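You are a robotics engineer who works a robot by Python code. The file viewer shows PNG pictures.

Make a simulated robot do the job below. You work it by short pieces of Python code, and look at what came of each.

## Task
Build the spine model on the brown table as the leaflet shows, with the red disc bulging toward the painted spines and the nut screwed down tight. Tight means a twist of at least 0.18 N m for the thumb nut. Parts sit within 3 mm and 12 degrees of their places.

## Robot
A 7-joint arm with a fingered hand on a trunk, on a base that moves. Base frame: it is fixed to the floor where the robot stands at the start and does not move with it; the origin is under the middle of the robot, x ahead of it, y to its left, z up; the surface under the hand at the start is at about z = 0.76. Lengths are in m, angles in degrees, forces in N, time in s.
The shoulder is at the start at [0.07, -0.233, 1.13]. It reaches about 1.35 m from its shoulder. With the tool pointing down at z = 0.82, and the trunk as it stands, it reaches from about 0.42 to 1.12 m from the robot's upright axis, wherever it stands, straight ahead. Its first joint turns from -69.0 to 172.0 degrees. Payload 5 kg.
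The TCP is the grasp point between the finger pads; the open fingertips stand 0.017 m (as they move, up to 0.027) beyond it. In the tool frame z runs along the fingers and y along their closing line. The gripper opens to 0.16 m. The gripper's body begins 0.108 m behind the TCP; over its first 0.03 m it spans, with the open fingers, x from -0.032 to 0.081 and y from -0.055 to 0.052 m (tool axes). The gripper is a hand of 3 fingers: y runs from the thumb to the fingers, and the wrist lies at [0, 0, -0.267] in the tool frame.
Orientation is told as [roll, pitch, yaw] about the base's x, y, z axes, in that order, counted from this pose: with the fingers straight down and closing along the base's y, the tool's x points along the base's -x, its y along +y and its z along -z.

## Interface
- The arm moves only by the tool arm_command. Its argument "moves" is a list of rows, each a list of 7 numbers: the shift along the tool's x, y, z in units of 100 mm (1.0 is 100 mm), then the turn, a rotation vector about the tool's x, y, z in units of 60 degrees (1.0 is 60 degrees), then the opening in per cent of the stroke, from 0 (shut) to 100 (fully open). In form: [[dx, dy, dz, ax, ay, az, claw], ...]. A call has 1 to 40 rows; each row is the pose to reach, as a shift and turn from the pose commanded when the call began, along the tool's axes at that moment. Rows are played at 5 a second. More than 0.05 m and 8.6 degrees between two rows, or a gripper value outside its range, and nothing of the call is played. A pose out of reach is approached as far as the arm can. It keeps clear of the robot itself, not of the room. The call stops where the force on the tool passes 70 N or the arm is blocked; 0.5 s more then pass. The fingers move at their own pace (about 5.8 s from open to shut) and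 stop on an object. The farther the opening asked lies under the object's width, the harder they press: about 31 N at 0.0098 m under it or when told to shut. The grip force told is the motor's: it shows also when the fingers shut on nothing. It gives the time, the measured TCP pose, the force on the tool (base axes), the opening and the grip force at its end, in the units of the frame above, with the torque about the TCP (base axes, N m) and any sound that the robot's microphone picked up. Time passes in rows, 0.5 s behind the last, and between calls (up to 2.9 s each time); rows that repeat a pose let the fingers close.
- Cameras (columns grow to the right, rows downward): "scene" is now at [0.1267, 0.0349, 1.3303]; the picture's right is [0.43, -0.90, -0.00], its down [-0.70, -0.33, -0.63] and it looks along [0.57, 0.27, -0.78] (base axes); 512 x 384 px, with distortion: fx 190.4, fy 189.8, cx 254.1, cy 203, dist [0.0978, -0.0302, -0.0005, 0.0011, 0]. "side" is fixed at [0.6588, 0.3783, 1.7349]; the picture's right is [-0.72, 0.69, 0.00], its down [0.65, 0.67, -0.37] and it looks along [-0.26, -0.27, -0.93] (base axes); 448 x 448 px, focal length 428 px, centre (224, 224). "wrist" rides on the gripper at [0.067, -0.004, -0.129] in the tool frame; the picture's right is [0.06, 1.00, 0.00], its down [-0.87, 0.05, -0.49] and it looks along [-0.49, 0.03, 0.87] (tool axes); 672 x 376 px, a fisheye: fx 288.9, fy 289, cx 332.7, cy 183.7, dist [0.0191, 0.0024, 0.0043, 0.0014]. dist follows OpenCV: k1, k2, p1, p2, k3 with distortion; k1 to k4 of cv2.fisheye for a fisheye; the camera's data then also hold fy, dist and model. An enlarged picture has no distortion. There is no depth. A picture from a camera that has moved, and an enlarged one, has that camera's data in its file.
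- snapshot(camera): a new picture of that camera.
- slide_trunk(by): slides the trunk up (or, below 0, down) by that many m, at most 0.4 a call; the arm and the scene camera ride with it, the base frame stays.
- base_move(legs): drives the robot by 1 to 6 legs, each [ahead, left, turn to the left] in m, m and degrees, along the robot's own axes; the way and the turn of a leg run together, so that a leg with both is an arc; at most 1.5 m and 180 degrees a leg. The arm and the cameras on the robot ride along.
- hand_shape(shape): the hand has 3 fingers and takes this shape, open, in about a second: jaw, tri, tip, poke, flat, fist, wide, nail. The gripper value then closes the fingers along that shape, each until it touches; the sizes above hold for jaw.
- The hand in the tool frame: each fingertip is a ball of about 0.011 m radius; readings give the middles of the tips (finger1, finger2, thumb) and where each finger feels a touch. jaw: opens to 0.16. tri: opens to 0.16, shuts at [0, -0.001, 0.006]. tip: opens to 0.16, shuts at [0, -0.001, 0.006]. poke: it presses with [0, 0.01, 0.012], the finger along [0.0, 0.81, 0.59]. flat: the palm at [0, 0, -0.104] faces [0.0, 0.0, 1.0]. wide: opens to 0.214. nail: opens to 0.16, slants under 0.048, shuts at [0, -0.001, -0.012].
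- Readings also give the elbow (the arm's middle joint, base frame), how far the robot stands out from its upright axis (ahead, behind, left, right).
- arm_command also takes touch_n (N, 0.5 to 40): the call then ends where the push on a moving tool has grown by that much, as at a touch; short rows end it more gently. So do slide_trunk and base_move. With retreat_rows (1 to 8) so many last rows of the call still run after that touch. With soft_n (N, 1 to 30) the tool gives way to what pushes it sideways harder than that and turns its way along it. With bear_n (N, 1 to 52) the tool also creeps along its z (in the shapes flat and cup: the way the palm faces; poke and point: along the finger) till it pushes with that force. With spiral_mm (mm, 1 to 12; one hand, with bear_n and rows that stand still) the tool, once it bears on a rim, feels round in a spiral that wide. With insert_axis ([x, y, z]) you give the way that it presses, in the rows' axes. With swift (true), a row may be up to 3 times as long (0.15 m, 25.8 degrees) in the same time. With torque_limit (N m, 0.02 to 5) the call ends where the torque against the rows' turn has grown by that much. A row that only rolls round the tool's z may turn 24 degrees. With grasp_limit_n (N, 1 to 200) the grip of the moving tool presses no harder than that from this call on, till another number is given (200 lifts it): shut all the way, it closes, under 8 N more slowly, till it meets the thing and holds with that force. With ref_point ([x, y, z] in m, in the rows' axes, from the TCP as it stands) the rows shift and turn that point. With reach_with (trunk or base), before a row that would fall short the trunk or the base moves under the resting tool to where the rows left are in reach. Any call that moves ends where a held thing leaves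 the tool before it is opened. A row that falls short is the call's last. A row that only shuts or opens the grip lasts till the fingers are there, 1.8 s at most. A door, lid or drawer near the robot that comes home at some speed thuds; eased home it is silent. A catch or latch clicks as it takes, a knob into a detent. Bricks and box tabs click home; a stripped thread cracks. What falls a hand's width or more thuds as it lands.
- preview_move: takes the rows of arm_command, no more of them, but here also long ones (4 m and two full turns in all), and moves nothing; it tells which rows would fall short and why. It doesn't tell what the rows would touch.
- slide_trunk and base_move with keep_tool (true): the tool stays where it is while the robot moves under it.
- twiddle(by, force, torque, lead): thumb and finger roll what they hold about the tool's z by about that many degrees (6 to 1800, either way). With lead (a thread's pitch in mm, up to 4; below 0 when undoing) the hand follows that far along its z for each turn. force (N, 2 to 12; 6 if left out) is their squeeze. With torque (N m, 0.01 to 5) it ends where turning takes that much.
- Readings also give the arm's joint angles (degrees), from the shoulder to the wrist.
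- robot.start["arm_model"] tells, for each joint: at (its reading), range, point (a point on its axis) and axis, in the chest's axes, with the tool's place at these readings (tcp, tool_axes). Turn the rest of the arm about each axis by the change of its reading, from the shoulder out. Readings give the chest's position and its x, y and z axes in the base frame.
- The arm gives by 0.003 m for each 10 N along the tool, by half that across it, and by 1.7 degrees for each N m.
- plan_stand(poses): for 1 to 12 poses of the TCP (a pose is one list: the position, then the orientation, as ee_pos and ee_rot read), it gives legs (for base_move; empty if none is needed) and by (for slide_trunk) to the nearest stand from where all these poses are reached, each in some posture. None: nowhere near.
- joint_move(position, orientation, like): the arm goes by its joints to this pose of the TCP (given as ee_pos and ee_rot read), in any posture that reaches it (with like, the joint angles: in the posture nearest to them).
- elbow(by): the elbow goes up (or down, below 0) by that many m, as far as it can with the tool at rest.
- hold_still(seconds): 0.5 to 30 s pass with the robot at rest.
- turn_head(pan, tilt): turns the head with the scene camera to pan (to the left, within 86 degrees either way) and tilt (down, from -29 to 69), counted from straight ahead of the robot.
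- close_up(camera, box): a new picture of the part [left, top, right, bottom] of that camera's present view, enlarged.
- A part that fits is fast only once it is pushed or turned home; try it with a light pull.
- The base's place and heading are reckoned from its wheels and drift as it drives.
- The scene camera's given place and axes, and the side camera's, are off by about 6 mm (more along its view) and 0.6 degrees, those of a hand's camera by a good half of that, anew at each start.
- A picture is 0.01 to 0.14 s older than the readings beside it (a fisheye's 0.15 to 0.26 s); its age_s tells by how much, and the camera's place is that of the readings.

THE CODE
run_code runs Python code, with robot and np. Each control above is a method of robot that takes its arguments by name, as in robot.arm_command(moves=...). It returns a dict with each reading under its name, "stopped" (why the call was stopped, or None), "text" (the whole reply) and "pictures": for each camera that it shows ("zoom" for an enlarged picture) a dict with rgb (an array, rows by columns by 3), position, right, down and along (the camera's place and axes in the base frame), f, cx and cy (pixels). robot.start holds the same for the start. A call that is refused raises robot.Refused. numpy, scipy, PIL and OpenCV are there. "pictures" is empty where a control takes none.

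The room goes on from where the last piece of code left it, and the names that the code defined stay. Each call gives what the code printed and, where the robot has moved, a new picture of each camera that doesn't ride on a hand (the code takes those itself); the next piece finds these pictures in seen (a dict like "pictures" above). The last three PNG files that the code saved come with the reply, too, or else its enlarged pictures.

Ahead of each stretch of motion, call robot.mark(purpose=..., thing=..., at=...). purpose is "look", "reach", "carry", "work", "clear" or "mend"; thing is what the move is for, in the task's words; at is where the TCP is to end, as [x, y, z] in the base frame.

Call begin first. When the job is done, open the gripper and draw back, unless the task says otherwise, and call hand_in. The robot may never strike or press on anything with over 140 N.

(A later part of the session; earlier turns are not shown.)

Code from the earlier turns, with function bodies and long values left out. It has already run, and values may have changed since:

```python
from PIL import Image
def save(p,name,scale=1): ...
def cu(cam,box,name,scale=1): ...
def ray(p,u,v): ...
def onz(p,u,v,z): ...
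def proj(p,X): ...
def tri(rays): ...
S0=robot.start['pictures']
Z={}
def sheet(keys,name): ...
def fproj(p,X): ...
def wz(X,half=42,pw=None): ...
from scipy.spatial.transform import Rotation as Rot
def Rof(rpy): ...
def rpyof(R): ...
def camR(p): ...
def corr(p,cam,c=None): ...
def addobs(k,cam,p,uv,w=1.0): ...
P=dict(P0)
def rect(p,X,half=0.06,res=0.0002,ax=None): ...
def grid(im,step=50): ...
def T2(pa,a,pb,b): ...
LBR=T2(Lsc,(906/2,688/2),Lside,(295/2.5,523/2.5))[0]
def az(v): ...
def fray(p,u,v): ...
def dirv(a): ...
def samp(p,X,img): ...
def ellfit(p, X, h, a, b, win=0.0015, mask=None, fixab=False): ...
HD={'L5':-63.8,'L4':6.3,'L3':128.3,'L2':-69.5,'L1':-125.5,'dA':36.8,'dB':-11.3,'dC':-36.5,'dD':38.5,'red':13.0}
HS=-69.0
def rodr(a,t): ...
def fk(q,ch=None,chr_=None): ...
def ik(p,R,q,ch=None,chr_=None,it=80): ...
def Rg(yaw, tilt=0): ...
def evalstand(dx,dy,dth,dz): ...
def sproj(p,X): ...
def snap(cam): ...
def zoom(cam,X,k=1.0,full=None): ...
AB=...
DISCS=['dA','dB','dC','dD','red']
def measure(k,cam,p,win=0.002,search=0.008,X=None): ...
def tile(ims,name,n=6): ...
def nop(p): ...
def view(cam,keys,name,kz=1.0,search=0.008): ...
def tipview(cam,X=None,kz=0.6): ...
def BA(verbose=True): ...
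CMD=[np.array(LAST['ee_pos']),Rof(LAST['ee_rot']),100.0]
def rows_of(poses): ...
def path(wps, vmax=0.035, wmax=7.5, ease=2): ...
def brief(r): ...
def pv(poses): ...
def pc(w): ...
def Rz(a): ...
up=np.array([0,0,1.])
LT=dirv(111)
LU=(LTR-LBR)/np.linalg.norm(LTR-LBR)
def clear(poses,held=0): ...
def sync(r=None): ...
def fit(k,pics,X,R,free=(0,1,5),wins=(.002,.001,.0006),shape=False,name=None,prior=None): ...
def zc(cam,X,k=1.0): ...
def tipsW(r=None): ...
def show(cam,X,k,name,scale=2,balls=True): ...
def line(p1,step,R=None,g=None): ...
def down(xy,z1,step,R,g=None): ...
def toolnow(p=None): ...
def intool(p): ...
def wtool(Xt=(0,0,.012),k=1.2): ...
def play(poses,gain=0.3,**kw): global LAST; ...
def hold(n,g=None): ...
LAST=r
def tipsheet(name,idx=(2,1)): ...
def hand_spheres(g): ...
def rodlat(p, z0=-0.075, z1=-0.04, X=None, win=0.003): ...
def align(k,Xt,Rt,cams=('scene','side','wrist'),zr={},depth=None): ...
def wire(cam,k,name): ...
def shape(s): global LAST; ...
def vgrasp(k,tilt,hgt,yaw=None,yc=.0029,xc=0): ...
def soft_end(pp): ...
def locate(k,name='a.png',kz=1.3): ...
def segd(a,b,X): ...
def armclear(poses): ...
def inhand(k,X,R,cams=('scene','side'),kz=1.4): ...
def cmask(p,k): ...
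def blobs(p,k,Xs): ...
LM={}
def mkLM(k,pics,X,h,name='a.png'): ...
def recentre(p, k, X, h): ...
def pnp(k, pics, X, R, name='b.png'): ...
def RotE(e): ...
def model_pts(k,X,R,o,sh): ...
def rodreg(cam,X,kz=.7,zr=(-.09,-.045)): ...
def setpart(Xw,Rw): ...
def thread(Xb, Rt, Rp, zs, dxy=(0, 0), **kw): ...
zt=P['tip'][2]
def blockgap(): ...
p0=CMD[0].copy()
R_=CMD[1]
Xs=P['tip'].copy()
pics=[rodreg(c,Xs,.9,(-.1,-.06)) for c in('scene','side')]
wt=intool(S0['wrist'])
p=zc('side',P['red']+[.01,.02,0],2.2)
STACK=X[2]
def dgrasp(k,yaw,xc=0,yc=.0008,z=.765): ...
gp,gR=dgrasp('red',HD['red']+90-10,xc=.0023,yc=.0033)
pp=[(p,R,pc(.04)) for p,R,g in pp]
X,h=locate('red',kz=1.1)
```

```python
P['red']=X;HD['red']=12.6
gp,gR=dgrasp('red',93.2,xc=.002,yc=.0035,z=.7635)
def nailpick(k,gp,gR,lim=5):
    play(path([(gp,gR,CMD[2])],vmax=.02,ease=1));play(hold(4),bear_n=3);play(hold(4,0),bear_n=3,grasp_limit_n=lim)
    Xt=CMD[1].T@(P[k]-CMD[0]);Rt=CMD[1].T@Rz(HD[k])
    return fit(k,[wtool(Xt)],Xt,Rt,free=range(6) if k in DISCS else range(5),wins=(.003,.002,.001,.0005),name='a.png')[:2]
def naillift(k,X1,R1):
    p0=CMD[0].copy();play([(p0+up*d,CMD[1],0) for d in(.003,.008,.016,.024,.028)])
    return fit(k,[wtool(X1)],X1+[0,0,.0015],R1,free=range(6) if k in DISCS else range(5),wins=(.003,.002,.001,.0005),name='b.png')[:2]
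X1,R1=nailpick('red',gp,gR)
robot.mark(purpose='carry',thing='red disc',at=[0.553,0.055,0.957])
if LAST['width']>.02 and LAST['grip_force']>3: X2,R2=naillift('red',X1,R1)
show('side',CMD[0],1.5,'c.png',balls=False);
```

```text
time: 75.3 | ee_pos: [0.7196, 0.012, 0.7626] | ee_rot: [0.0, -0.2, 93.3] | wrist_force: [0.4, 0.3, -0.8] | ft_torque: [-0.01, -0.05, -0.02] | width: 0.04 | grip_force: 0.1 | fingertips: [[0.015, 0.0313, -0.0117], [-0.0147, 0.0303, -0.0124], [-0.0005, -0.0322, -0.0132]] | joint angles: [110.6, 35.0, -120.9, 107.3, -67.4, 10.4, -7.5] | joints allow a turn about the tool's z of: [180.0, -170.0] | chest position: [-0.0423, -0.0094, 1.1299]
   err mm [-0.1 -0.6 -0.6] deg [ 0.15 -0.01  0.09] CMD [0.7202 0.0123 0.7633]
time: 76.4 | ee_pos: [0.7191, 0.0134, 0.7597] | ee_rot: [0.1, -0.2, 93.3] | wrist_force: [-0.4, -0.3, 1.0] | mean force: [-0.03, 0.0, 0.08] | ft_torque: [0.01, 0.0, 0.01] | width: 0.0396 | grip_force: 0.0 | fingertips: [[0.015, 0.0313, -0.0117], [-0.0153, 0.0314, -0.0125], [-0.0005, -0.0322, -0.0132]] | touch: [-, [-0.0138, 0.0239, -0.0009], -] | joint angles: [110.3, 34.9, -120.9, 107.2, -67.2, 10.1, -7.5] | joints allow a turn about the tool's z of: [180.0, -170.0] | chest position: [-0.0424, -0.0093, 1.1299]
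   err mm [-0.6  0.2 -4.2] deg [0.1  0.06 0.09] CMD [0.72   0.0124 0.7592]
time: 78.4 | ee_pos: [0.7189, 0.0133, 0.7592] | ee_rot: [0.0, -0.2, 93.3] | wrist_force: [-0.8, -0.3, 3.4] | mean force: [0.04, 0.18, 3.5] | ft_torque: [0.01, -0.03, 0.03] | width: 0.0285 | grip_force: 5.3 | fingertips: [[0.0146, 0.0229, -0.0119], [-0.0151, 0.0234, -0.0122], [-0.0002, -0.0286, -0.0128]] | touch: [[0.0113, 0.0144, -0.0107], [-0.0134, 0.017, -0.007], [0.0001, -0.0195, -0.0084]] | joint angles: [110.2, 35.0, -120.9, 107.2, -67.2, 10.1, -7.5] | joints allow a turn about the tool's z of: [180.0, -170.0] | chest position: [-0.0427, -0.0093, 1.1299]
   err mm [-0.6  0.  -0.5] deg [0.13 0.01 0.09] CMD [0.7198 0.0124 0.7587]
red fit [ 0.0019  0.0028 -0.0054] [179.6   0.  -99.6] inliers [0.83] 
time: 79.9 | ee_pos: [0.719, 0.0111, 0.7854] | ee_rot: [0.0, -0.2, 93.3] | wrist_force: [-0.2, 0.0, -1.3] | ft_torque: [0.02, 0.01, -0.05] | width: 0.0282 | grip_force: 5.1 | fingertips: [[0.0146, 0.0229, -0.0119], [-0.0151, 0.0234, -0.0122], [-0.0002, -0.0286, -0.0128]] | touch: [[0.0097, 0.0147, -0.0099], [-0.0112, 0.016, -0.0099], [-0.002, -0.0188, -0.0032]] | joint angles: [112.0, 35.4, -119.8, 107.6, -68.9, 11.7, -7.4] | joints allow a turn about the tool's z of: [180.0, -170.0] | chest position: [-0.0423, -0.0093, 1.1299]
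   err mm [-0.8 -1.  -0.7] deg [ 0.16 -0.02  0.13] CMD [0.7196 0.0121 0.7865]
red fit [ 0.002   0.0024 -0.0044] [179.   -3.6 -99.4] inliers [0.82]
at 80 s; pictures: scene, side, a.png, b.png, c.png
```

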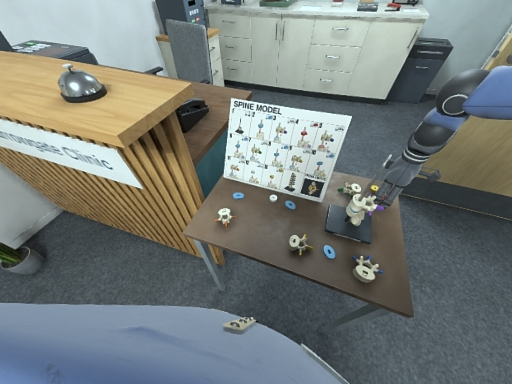

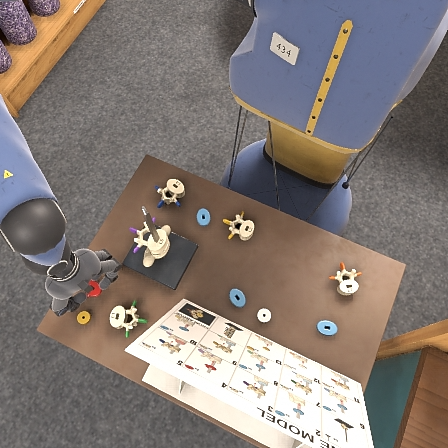

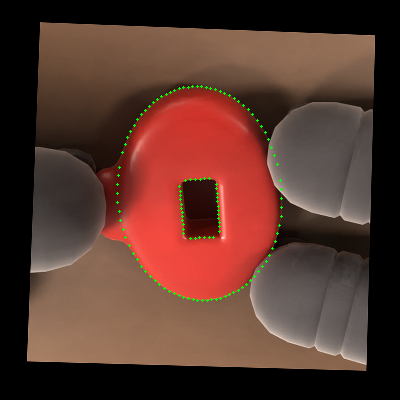

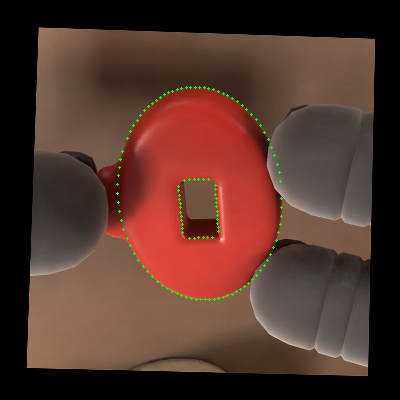

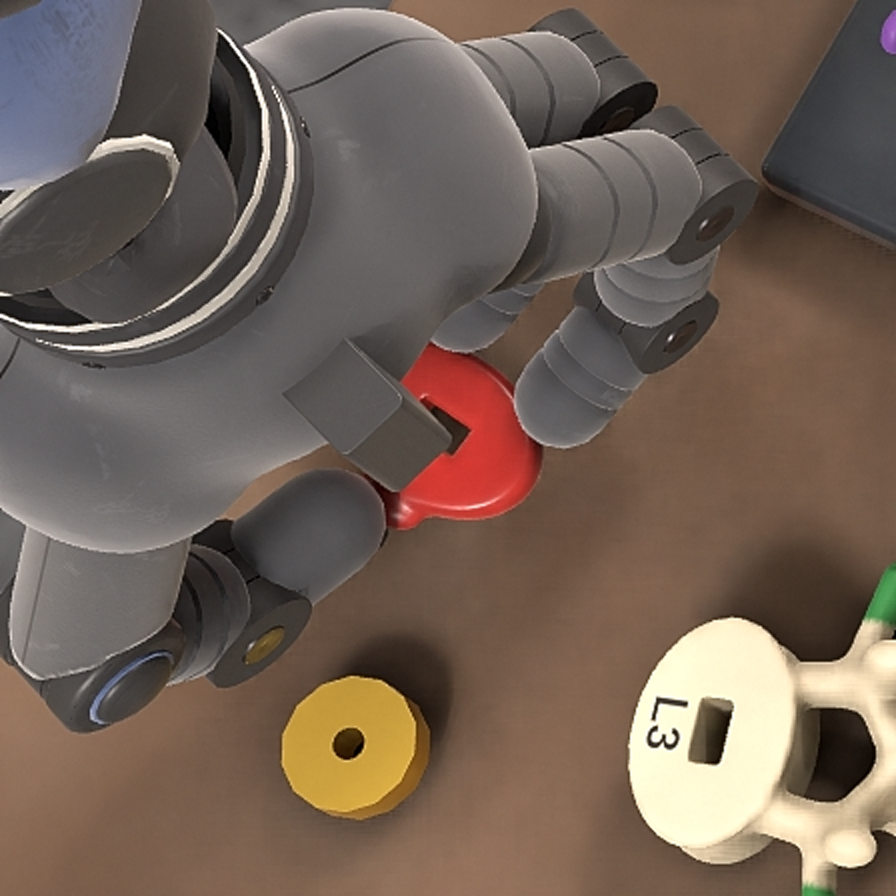

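```python
Rp=Rz(HS);Rr=Rp@R2.T;tgt=P['tip']+[.0012,.0005,.010]-Rr@X2;print(rpyof(Rr),tgt)
pp=soft_end(path([(np.array([.70,.017,.98]),Rof([0,0,55]),0),(np.array([.63,.037,1.083]),Rof([0,0,25]),0),(tgt,Rr,0)],vmax=.03));print(clear(pp[:-6],.025),armclear(pp),len(pp))
for p,R,g in pp[-8:]: print(p,rpyof(R).round())
play(pp)
X3,R3,_=fit('red',[wtool(X2)],X2,R2,free=range(6),wins=(.002,.001,.0005),name='b.png')
off=align('red',X3,R3,zr={'wrist':(-.08,-.045)})
```

```text
[-3.353  -1.6179 11.5696] [0.5547 0.0569 1.0597]
{'rod': 0.055, 'leaf': 0.136, 'counter': 0.512} {'forearm_axis_rod': np.float64(0.173), 'forearm_axis_leaf': np.float64(0.212), 'joint_margin': 0} 17
[0.6745 0.0243 1.0436] [ 0.  0. 40.]
[0.6576 0.0292 1.067 ] [ 0.  0. 34.]
[0.6349 0.0356 1.0824] [ 0.  0. 26.]
[0.6072 0.0432 1.0811] [-1. -0. 20.]
[0.5799 0.0503 1.0732] [-2. -1. 15.]
[0.5628 0.0548 1.0647] [-3. -1. 13.]
[0.5555 0.0567 1.0602] [-3. -2. 12.]
[0.5547 0.0569 1.0597] [-3. -2. 12.]
time: 83.4 | ee_pos: [0.555, 0.0585, 1.0599] | ee_rot: [-3.5, -1.8, 11.3] | wrist_force: [-1.3, 0.1, -0.1] | ft_torque: [0.03, -0.01, -0.02] | width: 0.0272 | grip_force: 5.3 | fingertips: [[0.0146, 0.0229, -0.0119], [-0.0151, 0.0234, -0.0122], [0.0009, -0.0269, -0.0134]] | touch: [[0.0093, 0.0151, -0.0076], [-0.0096, 0.0157, -0.0068], [-0.0023, -0.0191, -0.0037]] | joint angles: [140.8, 28.2, -116.0, 122.1, -71.2, 35.5, 93.2] | joints allow a turn about the tool's z of: [80.0, -270.0] | chest position: [-0.0445, -0.0101, 1.1298]
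   err mm [0.  0.8 0.1] deg [-0.16 -0.21 -0.26] CMD [0.5547 0.0571 1.0597]
red fit [ 0.0018  0.0026 -0.0036] [-179.8   -3.3  -99.6] inliers [0.7] 
red fit [0.5532 0.0579 1.0631] [  1.3  -0.4 -69. ] inliers [0.52] 
red fit [0.5531 0.0578 1.0631] [  1.3  -0.4 -70.4] inliers [0.6] 
    scene e -89 rod -0.2 dw 0.0 hole-rod 1.03
red fit [0.5529 0.0578 1.0631] [  1.3  -0.4 -69. ] inliers [0.29] 
red fit [0.5528 0.0579 1.0631] [  1.3  -0.4 -70.4] inliers [0.33] 
    side e 161 rod -2.3 dw 0.15 hole-rod 0.22
red fit [0.552  0.0591 1.0631] [  1.3  -0.4 -69. ] inliers [0.68] 
red fit [0.552  0.0591 1.0631] [  1.3  -0.4 -69.1] inliers [0.71] 
    wrist e -80 rod -2.6 dw 0.0 hole-rod 2.26
hole - rod mm [-0.68 -1.7 ] resid [ 0.65 -0.11 -0.7 ] tri [0.5525 0.0583 1.0633] expected [0.5523 0.0594 1.0631]
at 83 s; pictures: scene, side, b.png, a.png
```

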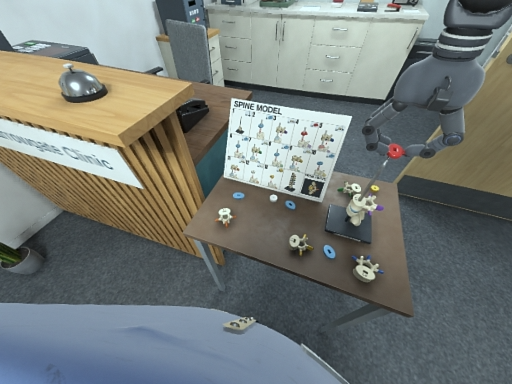

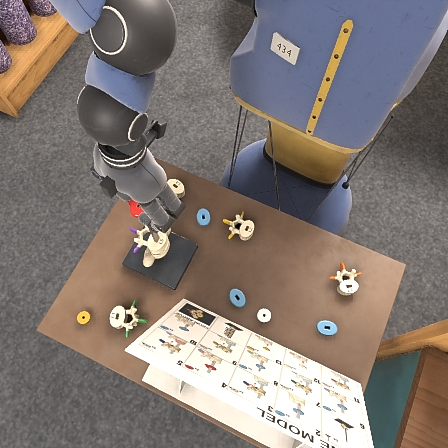

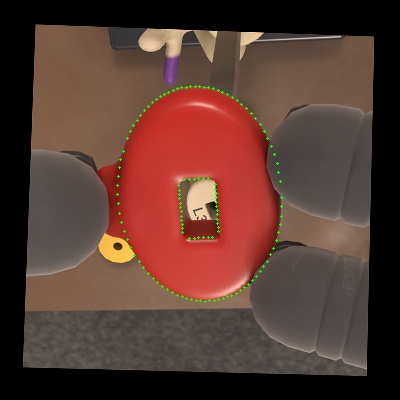

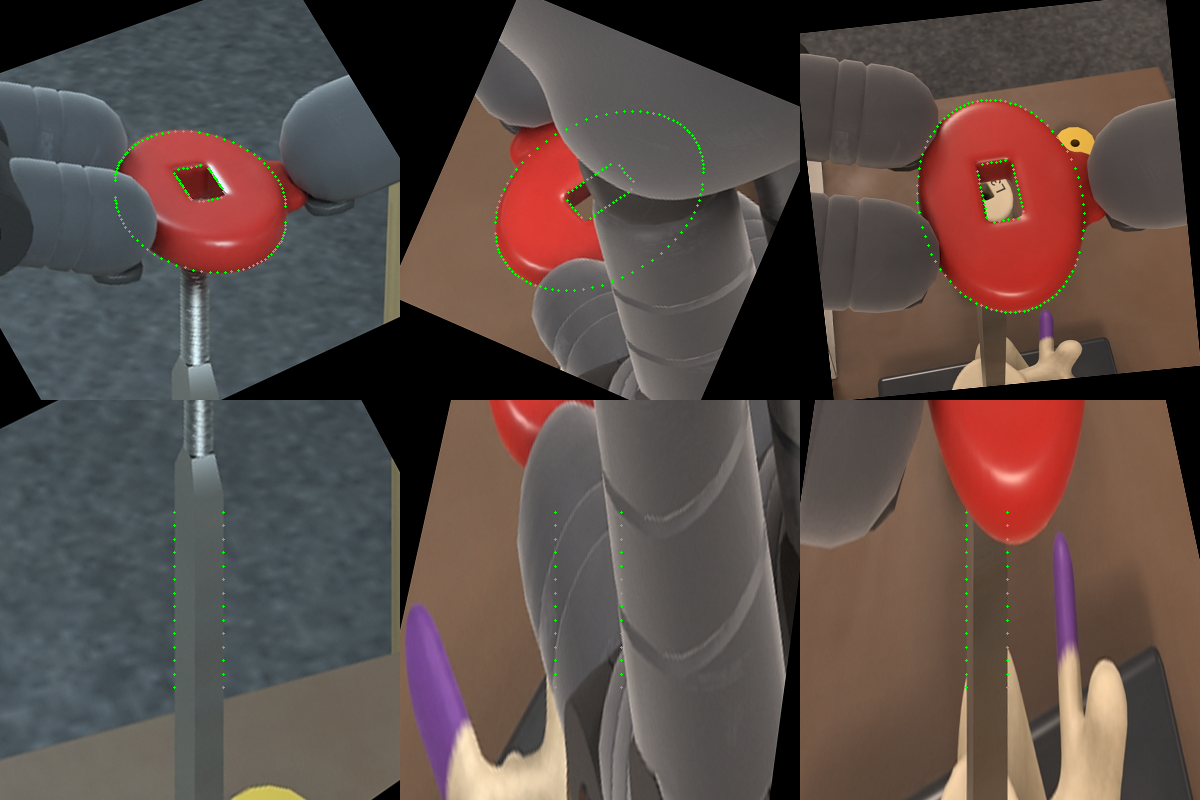

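```python
ZS=np.array([.004,.002,0,-.002,-.005,-.009,-.014,-.019,-.023,-.027,-.031,-.035,-.039,-.044])
Xb,Rt=setpart(P['tip']+[.0017,-.0013,.0054],RotE([.6,-.2,-69.5]))
def zlist(zend,touch=True):
    zs=[z for z in zt+ZS if z>zend+.003]
    while zs[-1]-.005>zend+.003: zs.append(zs[-1]-.005)
    return np.r_[zs,zend+np.array([.002,.0005,-.001,-.0025,-.004] if touch else [.001,0])]
zend=0.9565+((Rz(HS)@Rt.T)@Xb)[2]
r=thread(Xb,Rt,Rz(HS),zlist(zend,False),touch_n=3.5)
show('scene',CMD[0],1.0,'a.png',balls=False);
```

```text
time: 87.3 | ee_pos: [0.553, 0.0601, 1.0026] | ee_rot: [-3.2, -1.0, 12.0] | wrist_force: [0.4, -2.7, -1.4] | ft_torque: [0.04, 0.03, -0.03] | width: 0.0266 | grip_force: 5.2 | fingertips: [[0.0146, 0.0229, -0.0119], [-0.0154, 0.0231, -0.0121], [0.0005, -0.0285, -0.0108]] | touch: [[0.011, 0.0152, -0.0085], [-0.0097, 0.0165, -0.0063], [-0.0012, -0.0207, -0.0023]] | joint angles: [136.3, 28.3, -116.9, 124.1, -68.9, 30.7, 95.3] | joints allow a turn about the tool's z of: [70.0, -270.0] | chest position: [-0.0442, -0.0104, 1.1296] | stopped in row 17: the force on the tool changed by as much as was asked; the commanded pose now lies on the row's line, as far along as the tool got
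   err mm [ 0.4  0.7 46.6] deg [ 0.04  0.11 -0.04] CMD [0.553  0.0584 1.0031]
at 87 s; pictures: scene, side, a.png
```

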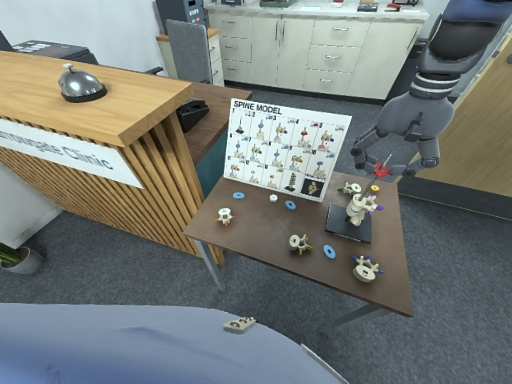

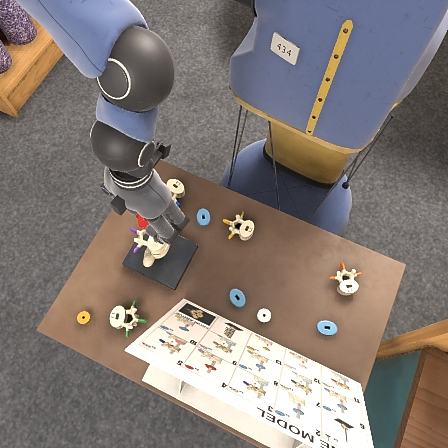

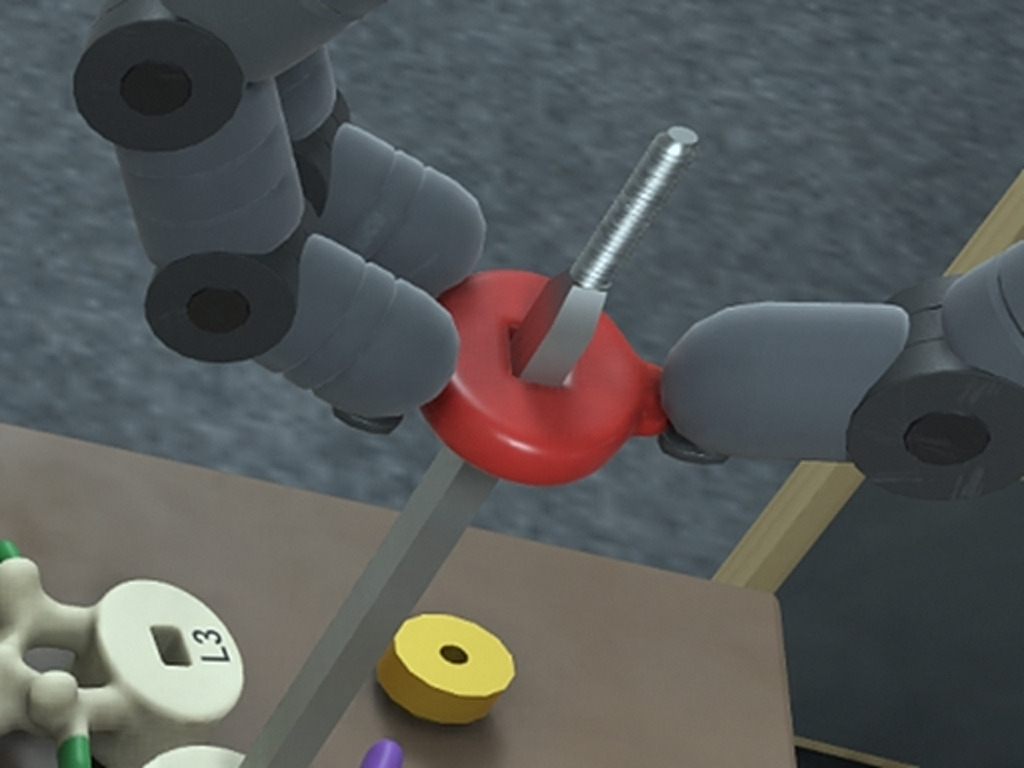

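```python
print('rod',rodlat(zc('scene',P['tip']-up*.11,.7),-.13,-.085)[1]*1000)
xy=CMD[0]+dirv(HS)*.0013
r=play(down(xy,0.9555,.005,CMD[1]),touch_n=4,gain=0)
if CMD[0][2]<.96:
    robot.mark(purpose='clear',thing='red disc',at=[0.55,0.058,1.08])
    play(hold(1,pc(.042)),gain=0)
show('scene',P['tip']-up*.13,1.5,'a.png',balls=False);show('wrist',P['tip']-up*.16+dirv(HS)*.02,1.5,'b.png',1,balls=False);
```

```text
rod -0.04999999999999233
time: 89.7 | ee_pos: [0.5548, 0.057, 0.9559] | ee_rot: [-3.3, -0.9, 12.1] | wrist_force: [-0.6, 1.3, 0.4] | ft_torque: [0.0, -0.02, 0.03] | width: 0.0267 | grip_force: 4.7 | fingertips: [[0.0152, 0.0223, -0.0105], [-0.0153, 0.0237, -0.0125], [-0.0004, -0.0274, -0.0127]] | touch: [[0.011, 0.0154, -0.0087], [-0.0096, 0.0162, -0.0054], [-0.0008, -0.0193, -0.0024]] | joint angles: [132.7, 28.1, -118.3, 125.7, -67.2, 25.9, 96.8] | joints allow a turn about the tool's z of: [70.0, -270.0] | chest position: [-0.0441, -0.0099, 1.1295]
   err mm [ 0.9 -0.8  0.4] deg [-0.05  0.13  0.06] CMD [0.5535 0.0572 0.9555]
time: 90.9 | ee_pos: [0.555, 0.0568, 0.9561] | ee_rot: [-3.2, -1.0, 12.1] | wrist_force: [-0.3, -0.9, 0.5] | mean force: [-0.29, 0.37, 0.08] | ft_torque: [0.01, 0.01, 0.02] | width: 0.0391 | grip_force: 0.0 | fingertips: [[0.0142, 0.0311, -0.0111], [-0.0148, 0.031, -0.0114], [0.0001, -0.0326, -0.0134]] | joint angles: [132.8, 28.2, -118.3, 125.7, -67.2, 25.9, 96.8] | joints allow a turn about the tool's z of: [70.0, -270.0] | chest position: [-0.0441, -0.01, 1.1295]
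   err mm [ 1.1 -1.   0.6] deg [0.03 0.06 0.07] CMD [0.5535 0.0572 0.9555]
at 91 s; pictures: scene, side, a.png, b.png
```

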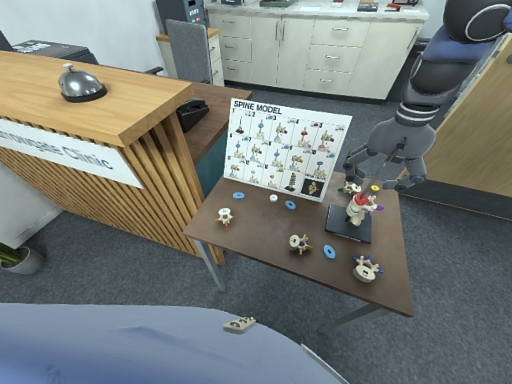

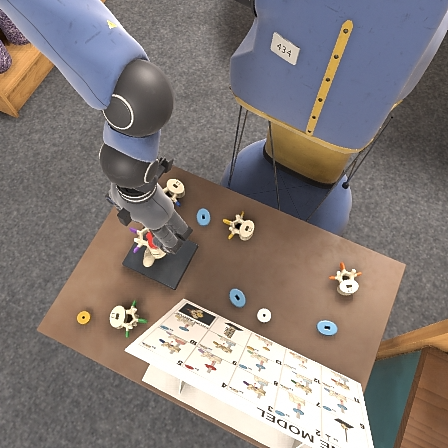

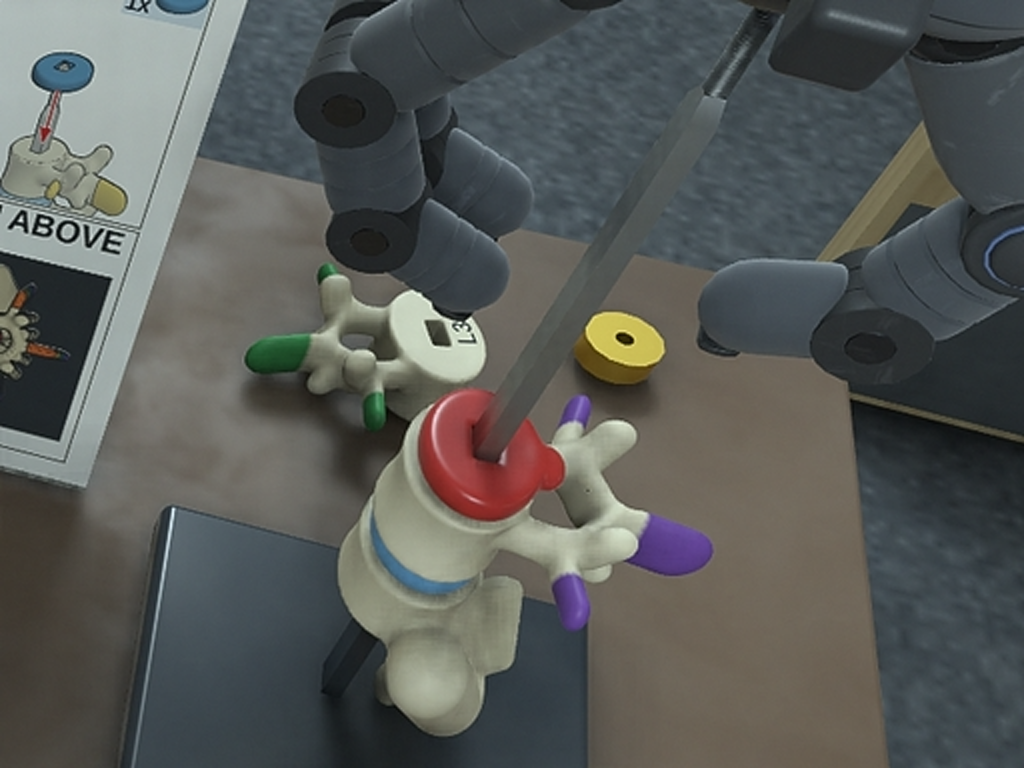

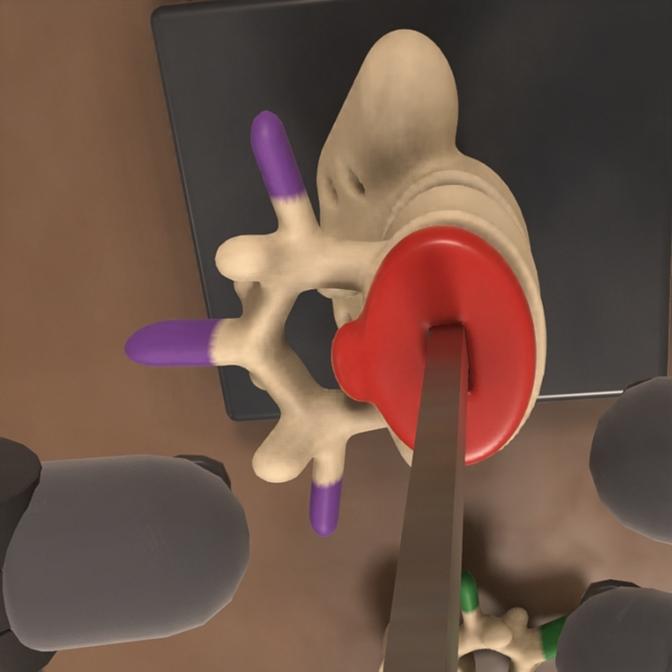

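```python
Xs=P['tip'].copy();Xs[2]=STACK+.004
X,R,_=fit('red',[rodreg('scene',Xs,.8,(-.145,-.12))],Xs,Rz(HS),free=(1,2,5),wins=(.003,.002,.001,.0005),name='a.png');STACK=.8972
def vcloud(k,X,h):
    s=AB[k][0]/.0252;t=np.linspace(0,6.28,16,endpoint=False)
    L=[(.0177*s*np.cos(a),.0252*s*np.sin(a),z,0.) for a in t for z in(0,-.012)]+[(x*s,0,-.011,.007) for x in(.045,.055,.064)]+[(.031*s,sg*y*s,-.006,.004) for sg in(1,-1) for y in(.025,.032,.039)]+[(.036*s,sg*.021*s,.003,.005) for sg in(1,-1)]
    L=np.array(L);return np.c_[X+L[:,:3]@Rz(h).T,L[:,3]]
PLACED={'L5':.8892};LEFT=['L4','L3','L2','L1']
def hand2(g,nail=False):
    h=g/100*.08+.011;S=[]
    J=[(h,-.012),(h+.024,-.02),(.071,-.058),(.04,-.11)] if nail else [(h,.006),(h+.016*(1-g/100)**1.3,-.016),(.052+.018*g/100,-.054),(.036,-.11)]
    for x,sg,r in((.015,1,.0115),(-.015,1,.0115),(0,-1,.0135)):
        for a,b in zip(J,J[1:]):
            for t in np.linspace(0,1,4): S.append((x,sg*(a[0]+t*(b[0]-a[0])),a[1]+t*(b[1]-a[1]),r+.002*(b[1]<-.03)))
    for z in(-.135,-.16):
        for y in(-.024,0,.022): S.append((0,y,z,.034))
    S+=[(0,0,-.2,.04),(0,0,-.267,.05),(-.043,0,-.133,.012),(-.043,0,-.15,.012),(.071,-.004,-.135,.018),(.08,-.004,-.152,.018),(.045,-.004,-.145,.01)];return np.array(S)
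def clear2(poses,nail=False,skip=()):
    O={'stack':np.vstack([vcloud(k,np.r_[P['tip'][:2],z],HS) for k,z in PLACED.items()]+[np.r_[P['tip'][:2]+dirv(HS)[:2]*.012+dirv(HS+90)[:2]*y,.838,.016] for y in(-.04,-.02,0,.02,.04)]),'rod':np.array([np.r_[P['tip']-up*z,.006] for z in np.arange(.004,.19,.008)])}
    for k in LEFT:
        if k not in skip: O[k]=vcloud(k,P[k],HD[k])
    out={k:9 for k in O};out['leaf']=9
    for p,R,g in poses:
        S=hand2(g,nail and g<28);X=p+S[:,:3]@R.T
        for k,o in O.items(): out[k]=min(out[k],(np.linalg.norm(X[:,None]-o[None,:,:3],axis=2)-S[:,3,None]-o[None,:,3]).min())
        d=X-LBR2;N=LBR2+np.outer(np.clip(d@LT,0,.42),LT)+np.outer(np.clip(d@LU,0,.3),LU);out['leaf']=min(out['leaf'],(np.linalg.norm(X-N,axis=1)-S[:,3]).min())
    return {k:round(float(v),3) for k,v in out.items() if v<.08}
LBR2=LBR+[.0015,-.005,-.004]
for yaw,t in((186.6,26),(180,26),(186.6,22)):
    gp,gR=vgrasp('L4',t,.022,yaw);print(yaw,t,clear2([(gp+up*z,gR,pc(.06)) for z in(0,.02,.04,.08,.15)],skip=['L4']),armclear([(gp,gR,0)]*8))
gp,gR=vgrasp('L4',26,.022,185)
p0=CMD[0].copy()
wps=[(p0+up*.08,Rof([-1,0,22]),pc(.14)),(np.array([.535,.03,1.10]),Rof([0,0,60]),pc(.11)),(np.array([.45,-.055,1.04]),Rof([0,-14,130]),pc(.07)),(gp+up*.11,Rof([0,-24,178]),pc(.064)),(gp+up*.035,gR,pc(.064))]
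pp=soft_end(path(wps,wmax=8.2));print(len(pp),clear2(pp[2:]),armclear(pp));pv(pp)
```

```text
rod in scene -0.05
red fit [0.5509 0.0584 0.8931] [  0.    0.  -74.5] inliers [0.23] 
186.6 26 {'stack': 0.014, 'rod': 0.044} {'forearm_axis_rod': np.float64(0.101), 'forearm_axis_leaf': np.float64(0.322), 'joint_margin': 10}
180 26 {'stack': 0.027, 'rod': 0.057} {'forearm_axis_rod': np.float64(0.115), 'forearm_axis_leaf': np.float64(0.332), 'joint_margin': 9}
186.6 22 {'stack': 0.022, 'rod': 0.05} {'forearm_axis_rod': np.float64(0.107), 'forearm_axis_leaf': np.float64(0.334), 'joint_margin': 8}
27 {'stack': 0.035, 'rod': 0.047, 'L4': 0.02} {'forearm_axis_rod': np.float64(0.103), 'forearm_axis_leaf': np.float64(0.311), 'joint_margin': 6}
27 rows; every row is in reach
fingertips at the last pose, as now bent (base frame): [[0.437, -0.081, 0.825], [0.41, -0.083, 0.838], [0.419, -0.018, 0.833]]
at 91 s; pictures: scene, side, a.png
```

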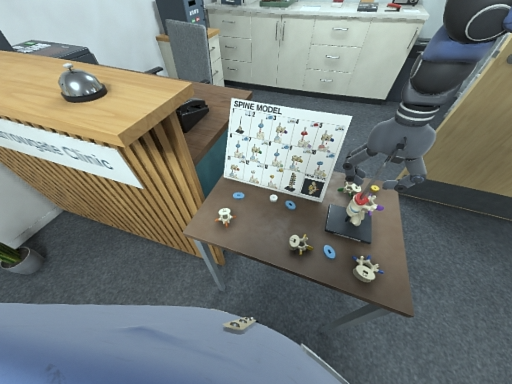

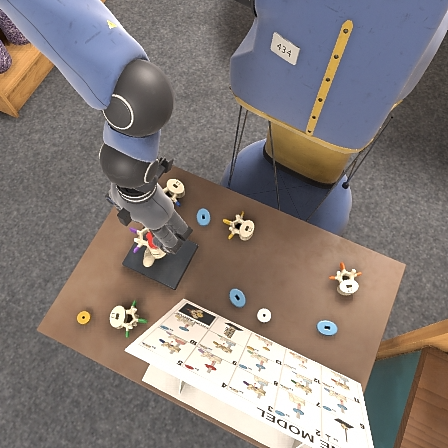

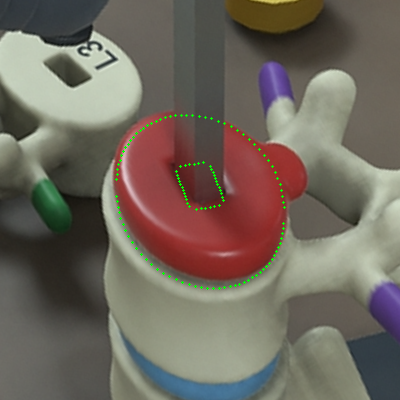

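```python
ps=rodreg('scene',Xs-up*.01,.8,(-.145,-.12));pw=zc('wrist',Xs,1.0)
X,R,_=fit('red',[ps],Xs+up*.002,Rz(HS+3),free=(1,2),wins=(.002,.001));X,R,_=fit('red',[ps],X,R,free=(1,2,3,4,5),wins=(.001,.0005),name='a.png')
Y=P['tip'].copy();Y[2]=.8892
fit('L5',[ps],Y,Rz(HS),free=(1,2),wins=(.002,.001,.0005),name='b.png')
X_,R_,_=fit('red',[pw],X,Rz(HS+3),free=(0,1),wins=(.003,.002,.001));fit('red',[pw],X_,R_,free=(0,1,3,4,5),wins=(.001,.0005))
e=dirv(-89);Image.fromarray(rect(ps,Xs-up*.01+e*.015,.05,.0001,(e,np.cross(e,(Xs-ps['position'])/np.linalg.norm(Xs-ps['position']))))).save('c.png')
```

```text
rod in scene -0.05
red fit [0.5509 0.0585 0.8946] [  0.   0. -66.] inliers [0.4] 
red fit [0.5509 0.0586 0.8946] [ -0.2   2.3 -68.1] inliers [0.52] 
L5 fit [0.5509 0.0594 0.8891] [  0.   0. -69.] inliers [0.27] 
red fit [0.5502 0.0582 0.8946] [  0.   0. -66.] inliers [0.54] 
red fit [0.5502 0.0582 0.8946] [ -1.    1.1 -66.2] inliers [0.64]
at 91 s; pictures: a.png, b.png, c.png
```

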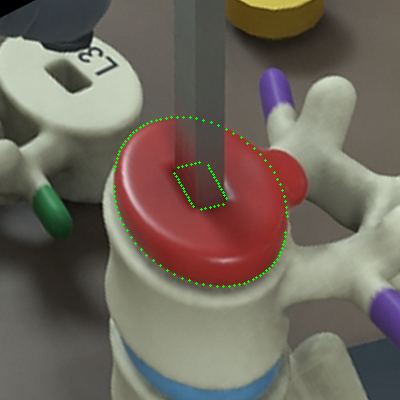

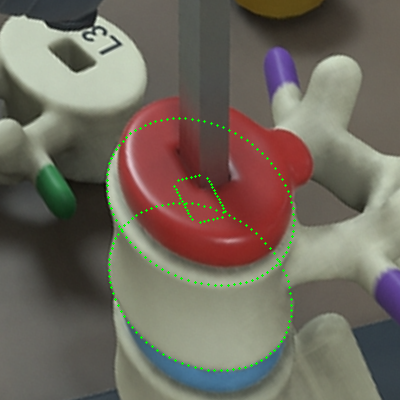

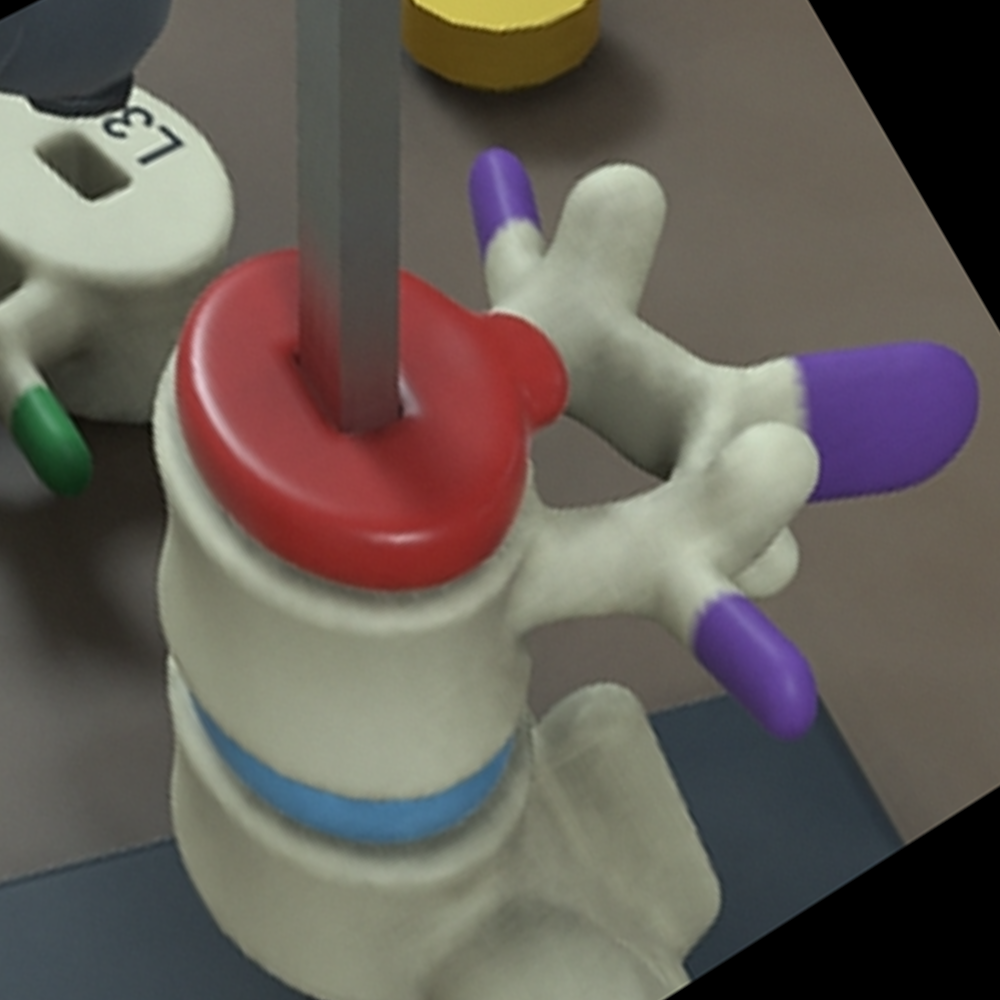

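```python
STACK=.899
gp,gR=vgrasp('L4',25,.0222,185)
robot.mark(purpose='reach',thing='blue vertebra',at=[float(a) for a in gp])
shape('jaw')
wps[-2:]=[(gp+up*.11,Rof([0,-23,178]),pc(.064)),(gp+up*.035,gR,pc(.064))]
pp=soft_end(path(wps,wmax=8.2));c=clear2(pp[2:]);print(len(pp),c)
play(pp)
X,h=locate('L4');save(snap('wrist'),'c.png',1.5)
mkLM('L4',[recentre(corr(p,c),'L4',P['L4'],HD['L4']) for p,c in((Z['L4'][0],'scene'),(Z['L4'][1],'side'))],P['L4'],HD['L4'],'b.png')
```

```text
time: 91.8 | ee_pos: [0.555, 0.0569, 0.9561] | ee_rot: [-3.2, -1.0, 12.1] | wrist_force: [0.1, -0.3, 0.8] | ft_torque: [0.02, 0.0, 0.0] | width: 0.1599 | grip_force: 0.0 | fingertips: [[0.0147, 0.0901, 0.0067], [-0.0151, 0.0895, 0.007], [-0.0002, -0.0886, 0.0061]] | joint angles: [132.8, 28.2, -118.3, 125.7, -67.2, 25.9, 96.8] | chest position: [-0.0441, -0.01, 1.1295]
27 {'stack': 0.037, 'rod': 0.049, 'L4': 0.021}
time: 97.6 | ee_pos: [0.4171, -0.0523, 0.823] | ee_rot: [-0.2, -25.4, -174.9] | wrist_force: [0.8, 0.1, 0.7] | ft_torque: [-0.05, 0.01, 0.0] | width: 0.0646 | grip_force: 0.1 | fingertips: [[0.0153, 0.0429, 0.0067], [-0.0146, 0.043, 0.0071], [0.0, -0.0451, 0.0049]] | joint angles: [119.3, 41.5, -123.4, 135.0, -61.3, 31.2, -79.0] | joints allow a turn about the tool's z of: [250.0, -90.0] | chest position: [-0.0428, -0.0096, 1.1297]
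   err mm [0.  0.3 1.1] deg [ 0.06  0.41 -0.04] CMD [ 0.4167 -0.0527  0.8217]
L4 fit [ 0.4171 -0.0564  0.7837] [0.  0.  6.6] inliers [0.27] 
L4 fit [ 0.4169 -0.0564  0.7837] [0.  0.  6.5] inliers [0.33] 
   shift mm [ 2.4 -0.5  0. ]
L4 fit [ 0.4141 -0.0552  0.7837] [0.  0.  6.6] inliers [0.39] 
L4 fit [ 0.4144 -0.056   0.7837] [0.  0.  6.6] inliers [0.43] 
[29.57 34.71 -6.99] [0.13 0.13]
[ 29.89 -35.54  -6.85] [0.34 0.34]
[56.5   1.04 -9.63] [0.28 0.28]
at 98 s; pictures: scene, side, a.png, c.png, b.png
```

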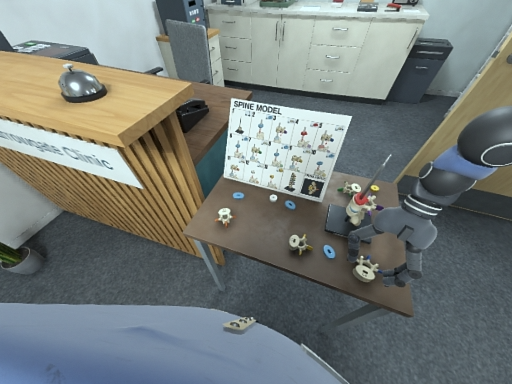

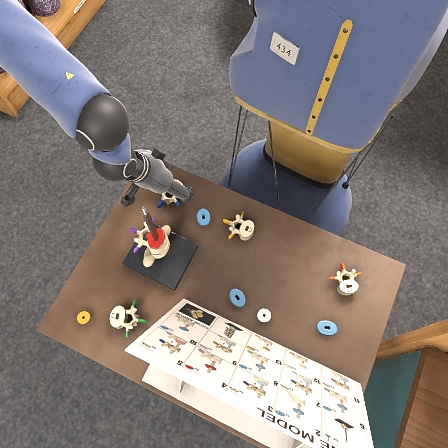

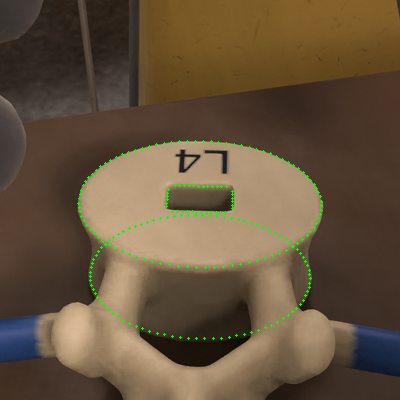

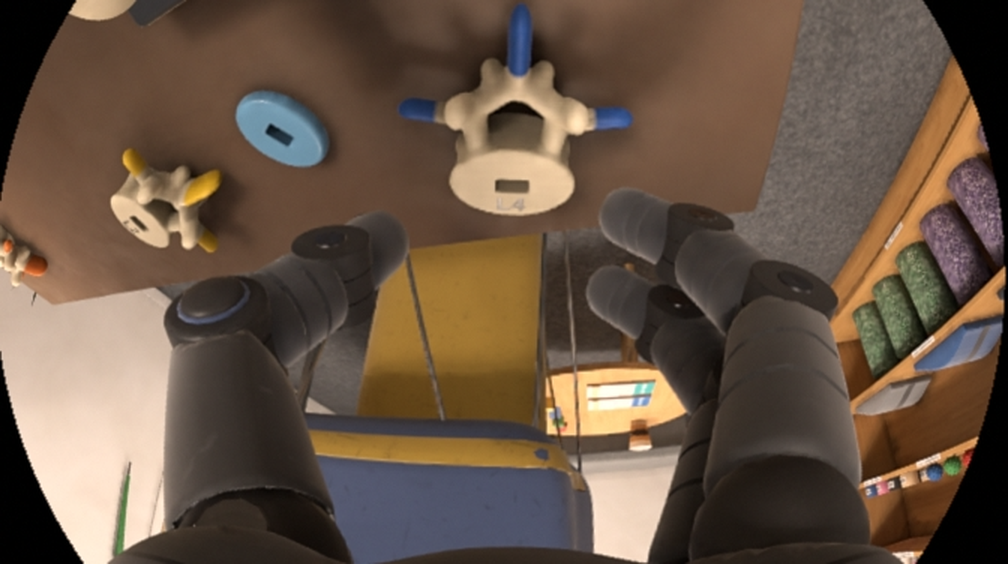

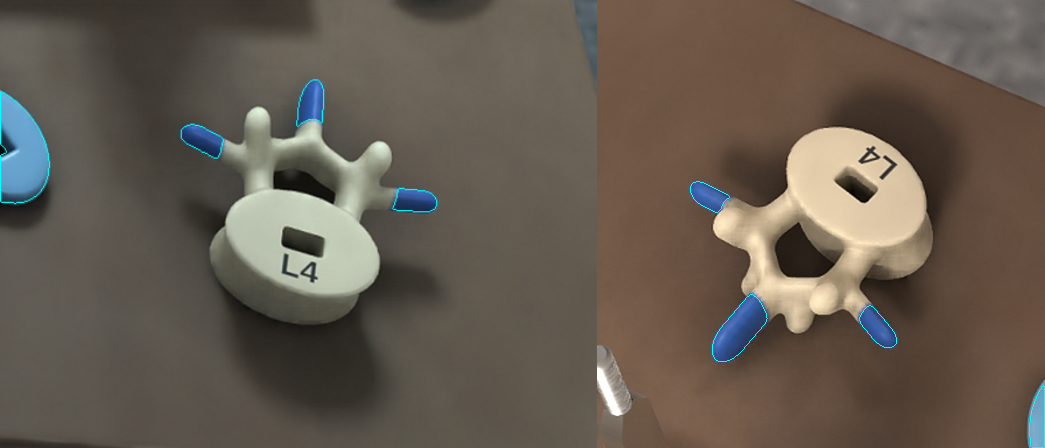

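```python
def quiet(f,*a,**k):
    import io,contextlib
    with contextlib.redirect_stdout(io.StringIO()): return f(*a,**k)
def vref(k):
    s=AB[k][0]/.0252;LM[k]=np.array([[.031*s,.0365*s,-.0063],[.031*s,-.0365*s,-.0063],[.0586*s,0,-.011]])
    Xt=CMD[1].T@(P[k]-CMD[0]);Rt=CMD[1].T@Rz(HD[k]);p=wtool(Xt+Rt@[.03,0,-.005],2.0)
    Xp,Rp_=quiet(pnp,k,[p],Xt,Rt,'a.png');print('ref: expected',Xt,'pnp',Xp,Rot.from_matrix(CMD[1]@Rp_).as_euler('xyz',degrees=True).round(1))
    u,m=blobs(p,k,Xp+LM[k]@Rp_.T);Y=quiet(fit,k,[p],Xp,Rt,free=(0,1),wins=(.003,.0015,.0006))[0]
    for i in range(3):
        o,d=ray(p,*u[i]);q=Y+Rt@LM[k][i];LM[k][i]=Rt.T@(o+d*((q-o)@d)-Y)
    return Y,Rt
def vnow(k,X,R,name='b.png'):
    X,R=quiet(pnp,k,[wtool(X+R@[.03,0,-.005],2.0)],X,R,name);print('in hand',X,'world',CMD[0]+CMD[1]@X,Rot.from_matrix(CMD[1]@R).as_euler('xyz',degrees=True).round(1));return X,R
P['L4']=P['L4']+[.0008,-.0004,0]
gp,gR=vgrasp('L4',25,.0222,185)
play(soft_end(path([(gp,gR,pc(.056))],vmax=.018,ease=1)))
X1,R1=vref('L4')
play(hold(3,0),grasp_limit_n=12)
X2,R2=vnow('L4',X1,R1)
```

```text
time: 98.7 | ee_pos: [0.4169, -0.0525, 0.7859] | ee_rot: [0.1, -24.9, -175.0] | wrist_force: [-0.2, -0.2, -0.8] | ft_torque: [-0.01, 0.0, -0.02] | width: 0.0561 | grip_force: 0.1 | fingertips: [[0.0147, 0.0387, 0.006], [-0.0152, 0.0392, 0.0059], [-0.0004, -0.0404, 0.0045]] | joint angles: [115.9, 40.9, -124.4, 134.4, -60.7, 26.9, -79.7] | joints allow a turn about the tool's z of: [250.0, -90.0] | chest position: [-0.0429, -0.0094, 1.1297]
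   err mm [-0.5  0.5 -0.3] deg [-0.07 -0.09  0.07] CMD [ 0.4174 -0.0531  0.7863]
ref: expected [-0.0011  0.0031  0.0033] pnp [0.0006 0.0033 0.0029] [-0.1  0.   6.6]
time: 100.3 | ee_pos: [0.417, -0.0525, 0.7862] | ee_rot: [0.1, -24.8, -175.0] | wrist_force: [0.3, 0.7, 1.0] | mean force: [0.07, -0.19, 0.31] | ft_torque: [-0.03, 0.0, 0.02] | width: 0.0384 | grip_force: 11.8 | fingertips: [[0.0153, 0.0311, 0.0054], [-0.0152, 0.0303, 0.0058], [-0.0002, -0.0305, 0.0051]] | touch: [[0.0108, 0.0241, 0.0073], [-0.0104, 0.0224, 0.0047], [-0.0016, -0.0213, 0.0052]] | joint angles: [115.9, 40.9, -124.4, 134.4, -60.8, 26.9, -79.7] | joints allow a turn about the tool's z of: [250.0, -90.0] | chest position: [-0.0429, -0.0094, 1.1297]
   err mm [-0.3  0.3  0.1] deg [-0.05 -0.14  0.04] CMD [ 0.4173 -0.053   0.7864]
in hand [-0.0002  0.004   0.0024] world [ 0.4165 -0.0571  0.7843] [0.6 0.8 6.5]
at 100 s; pictures: scene, side, a.png, b.png
```

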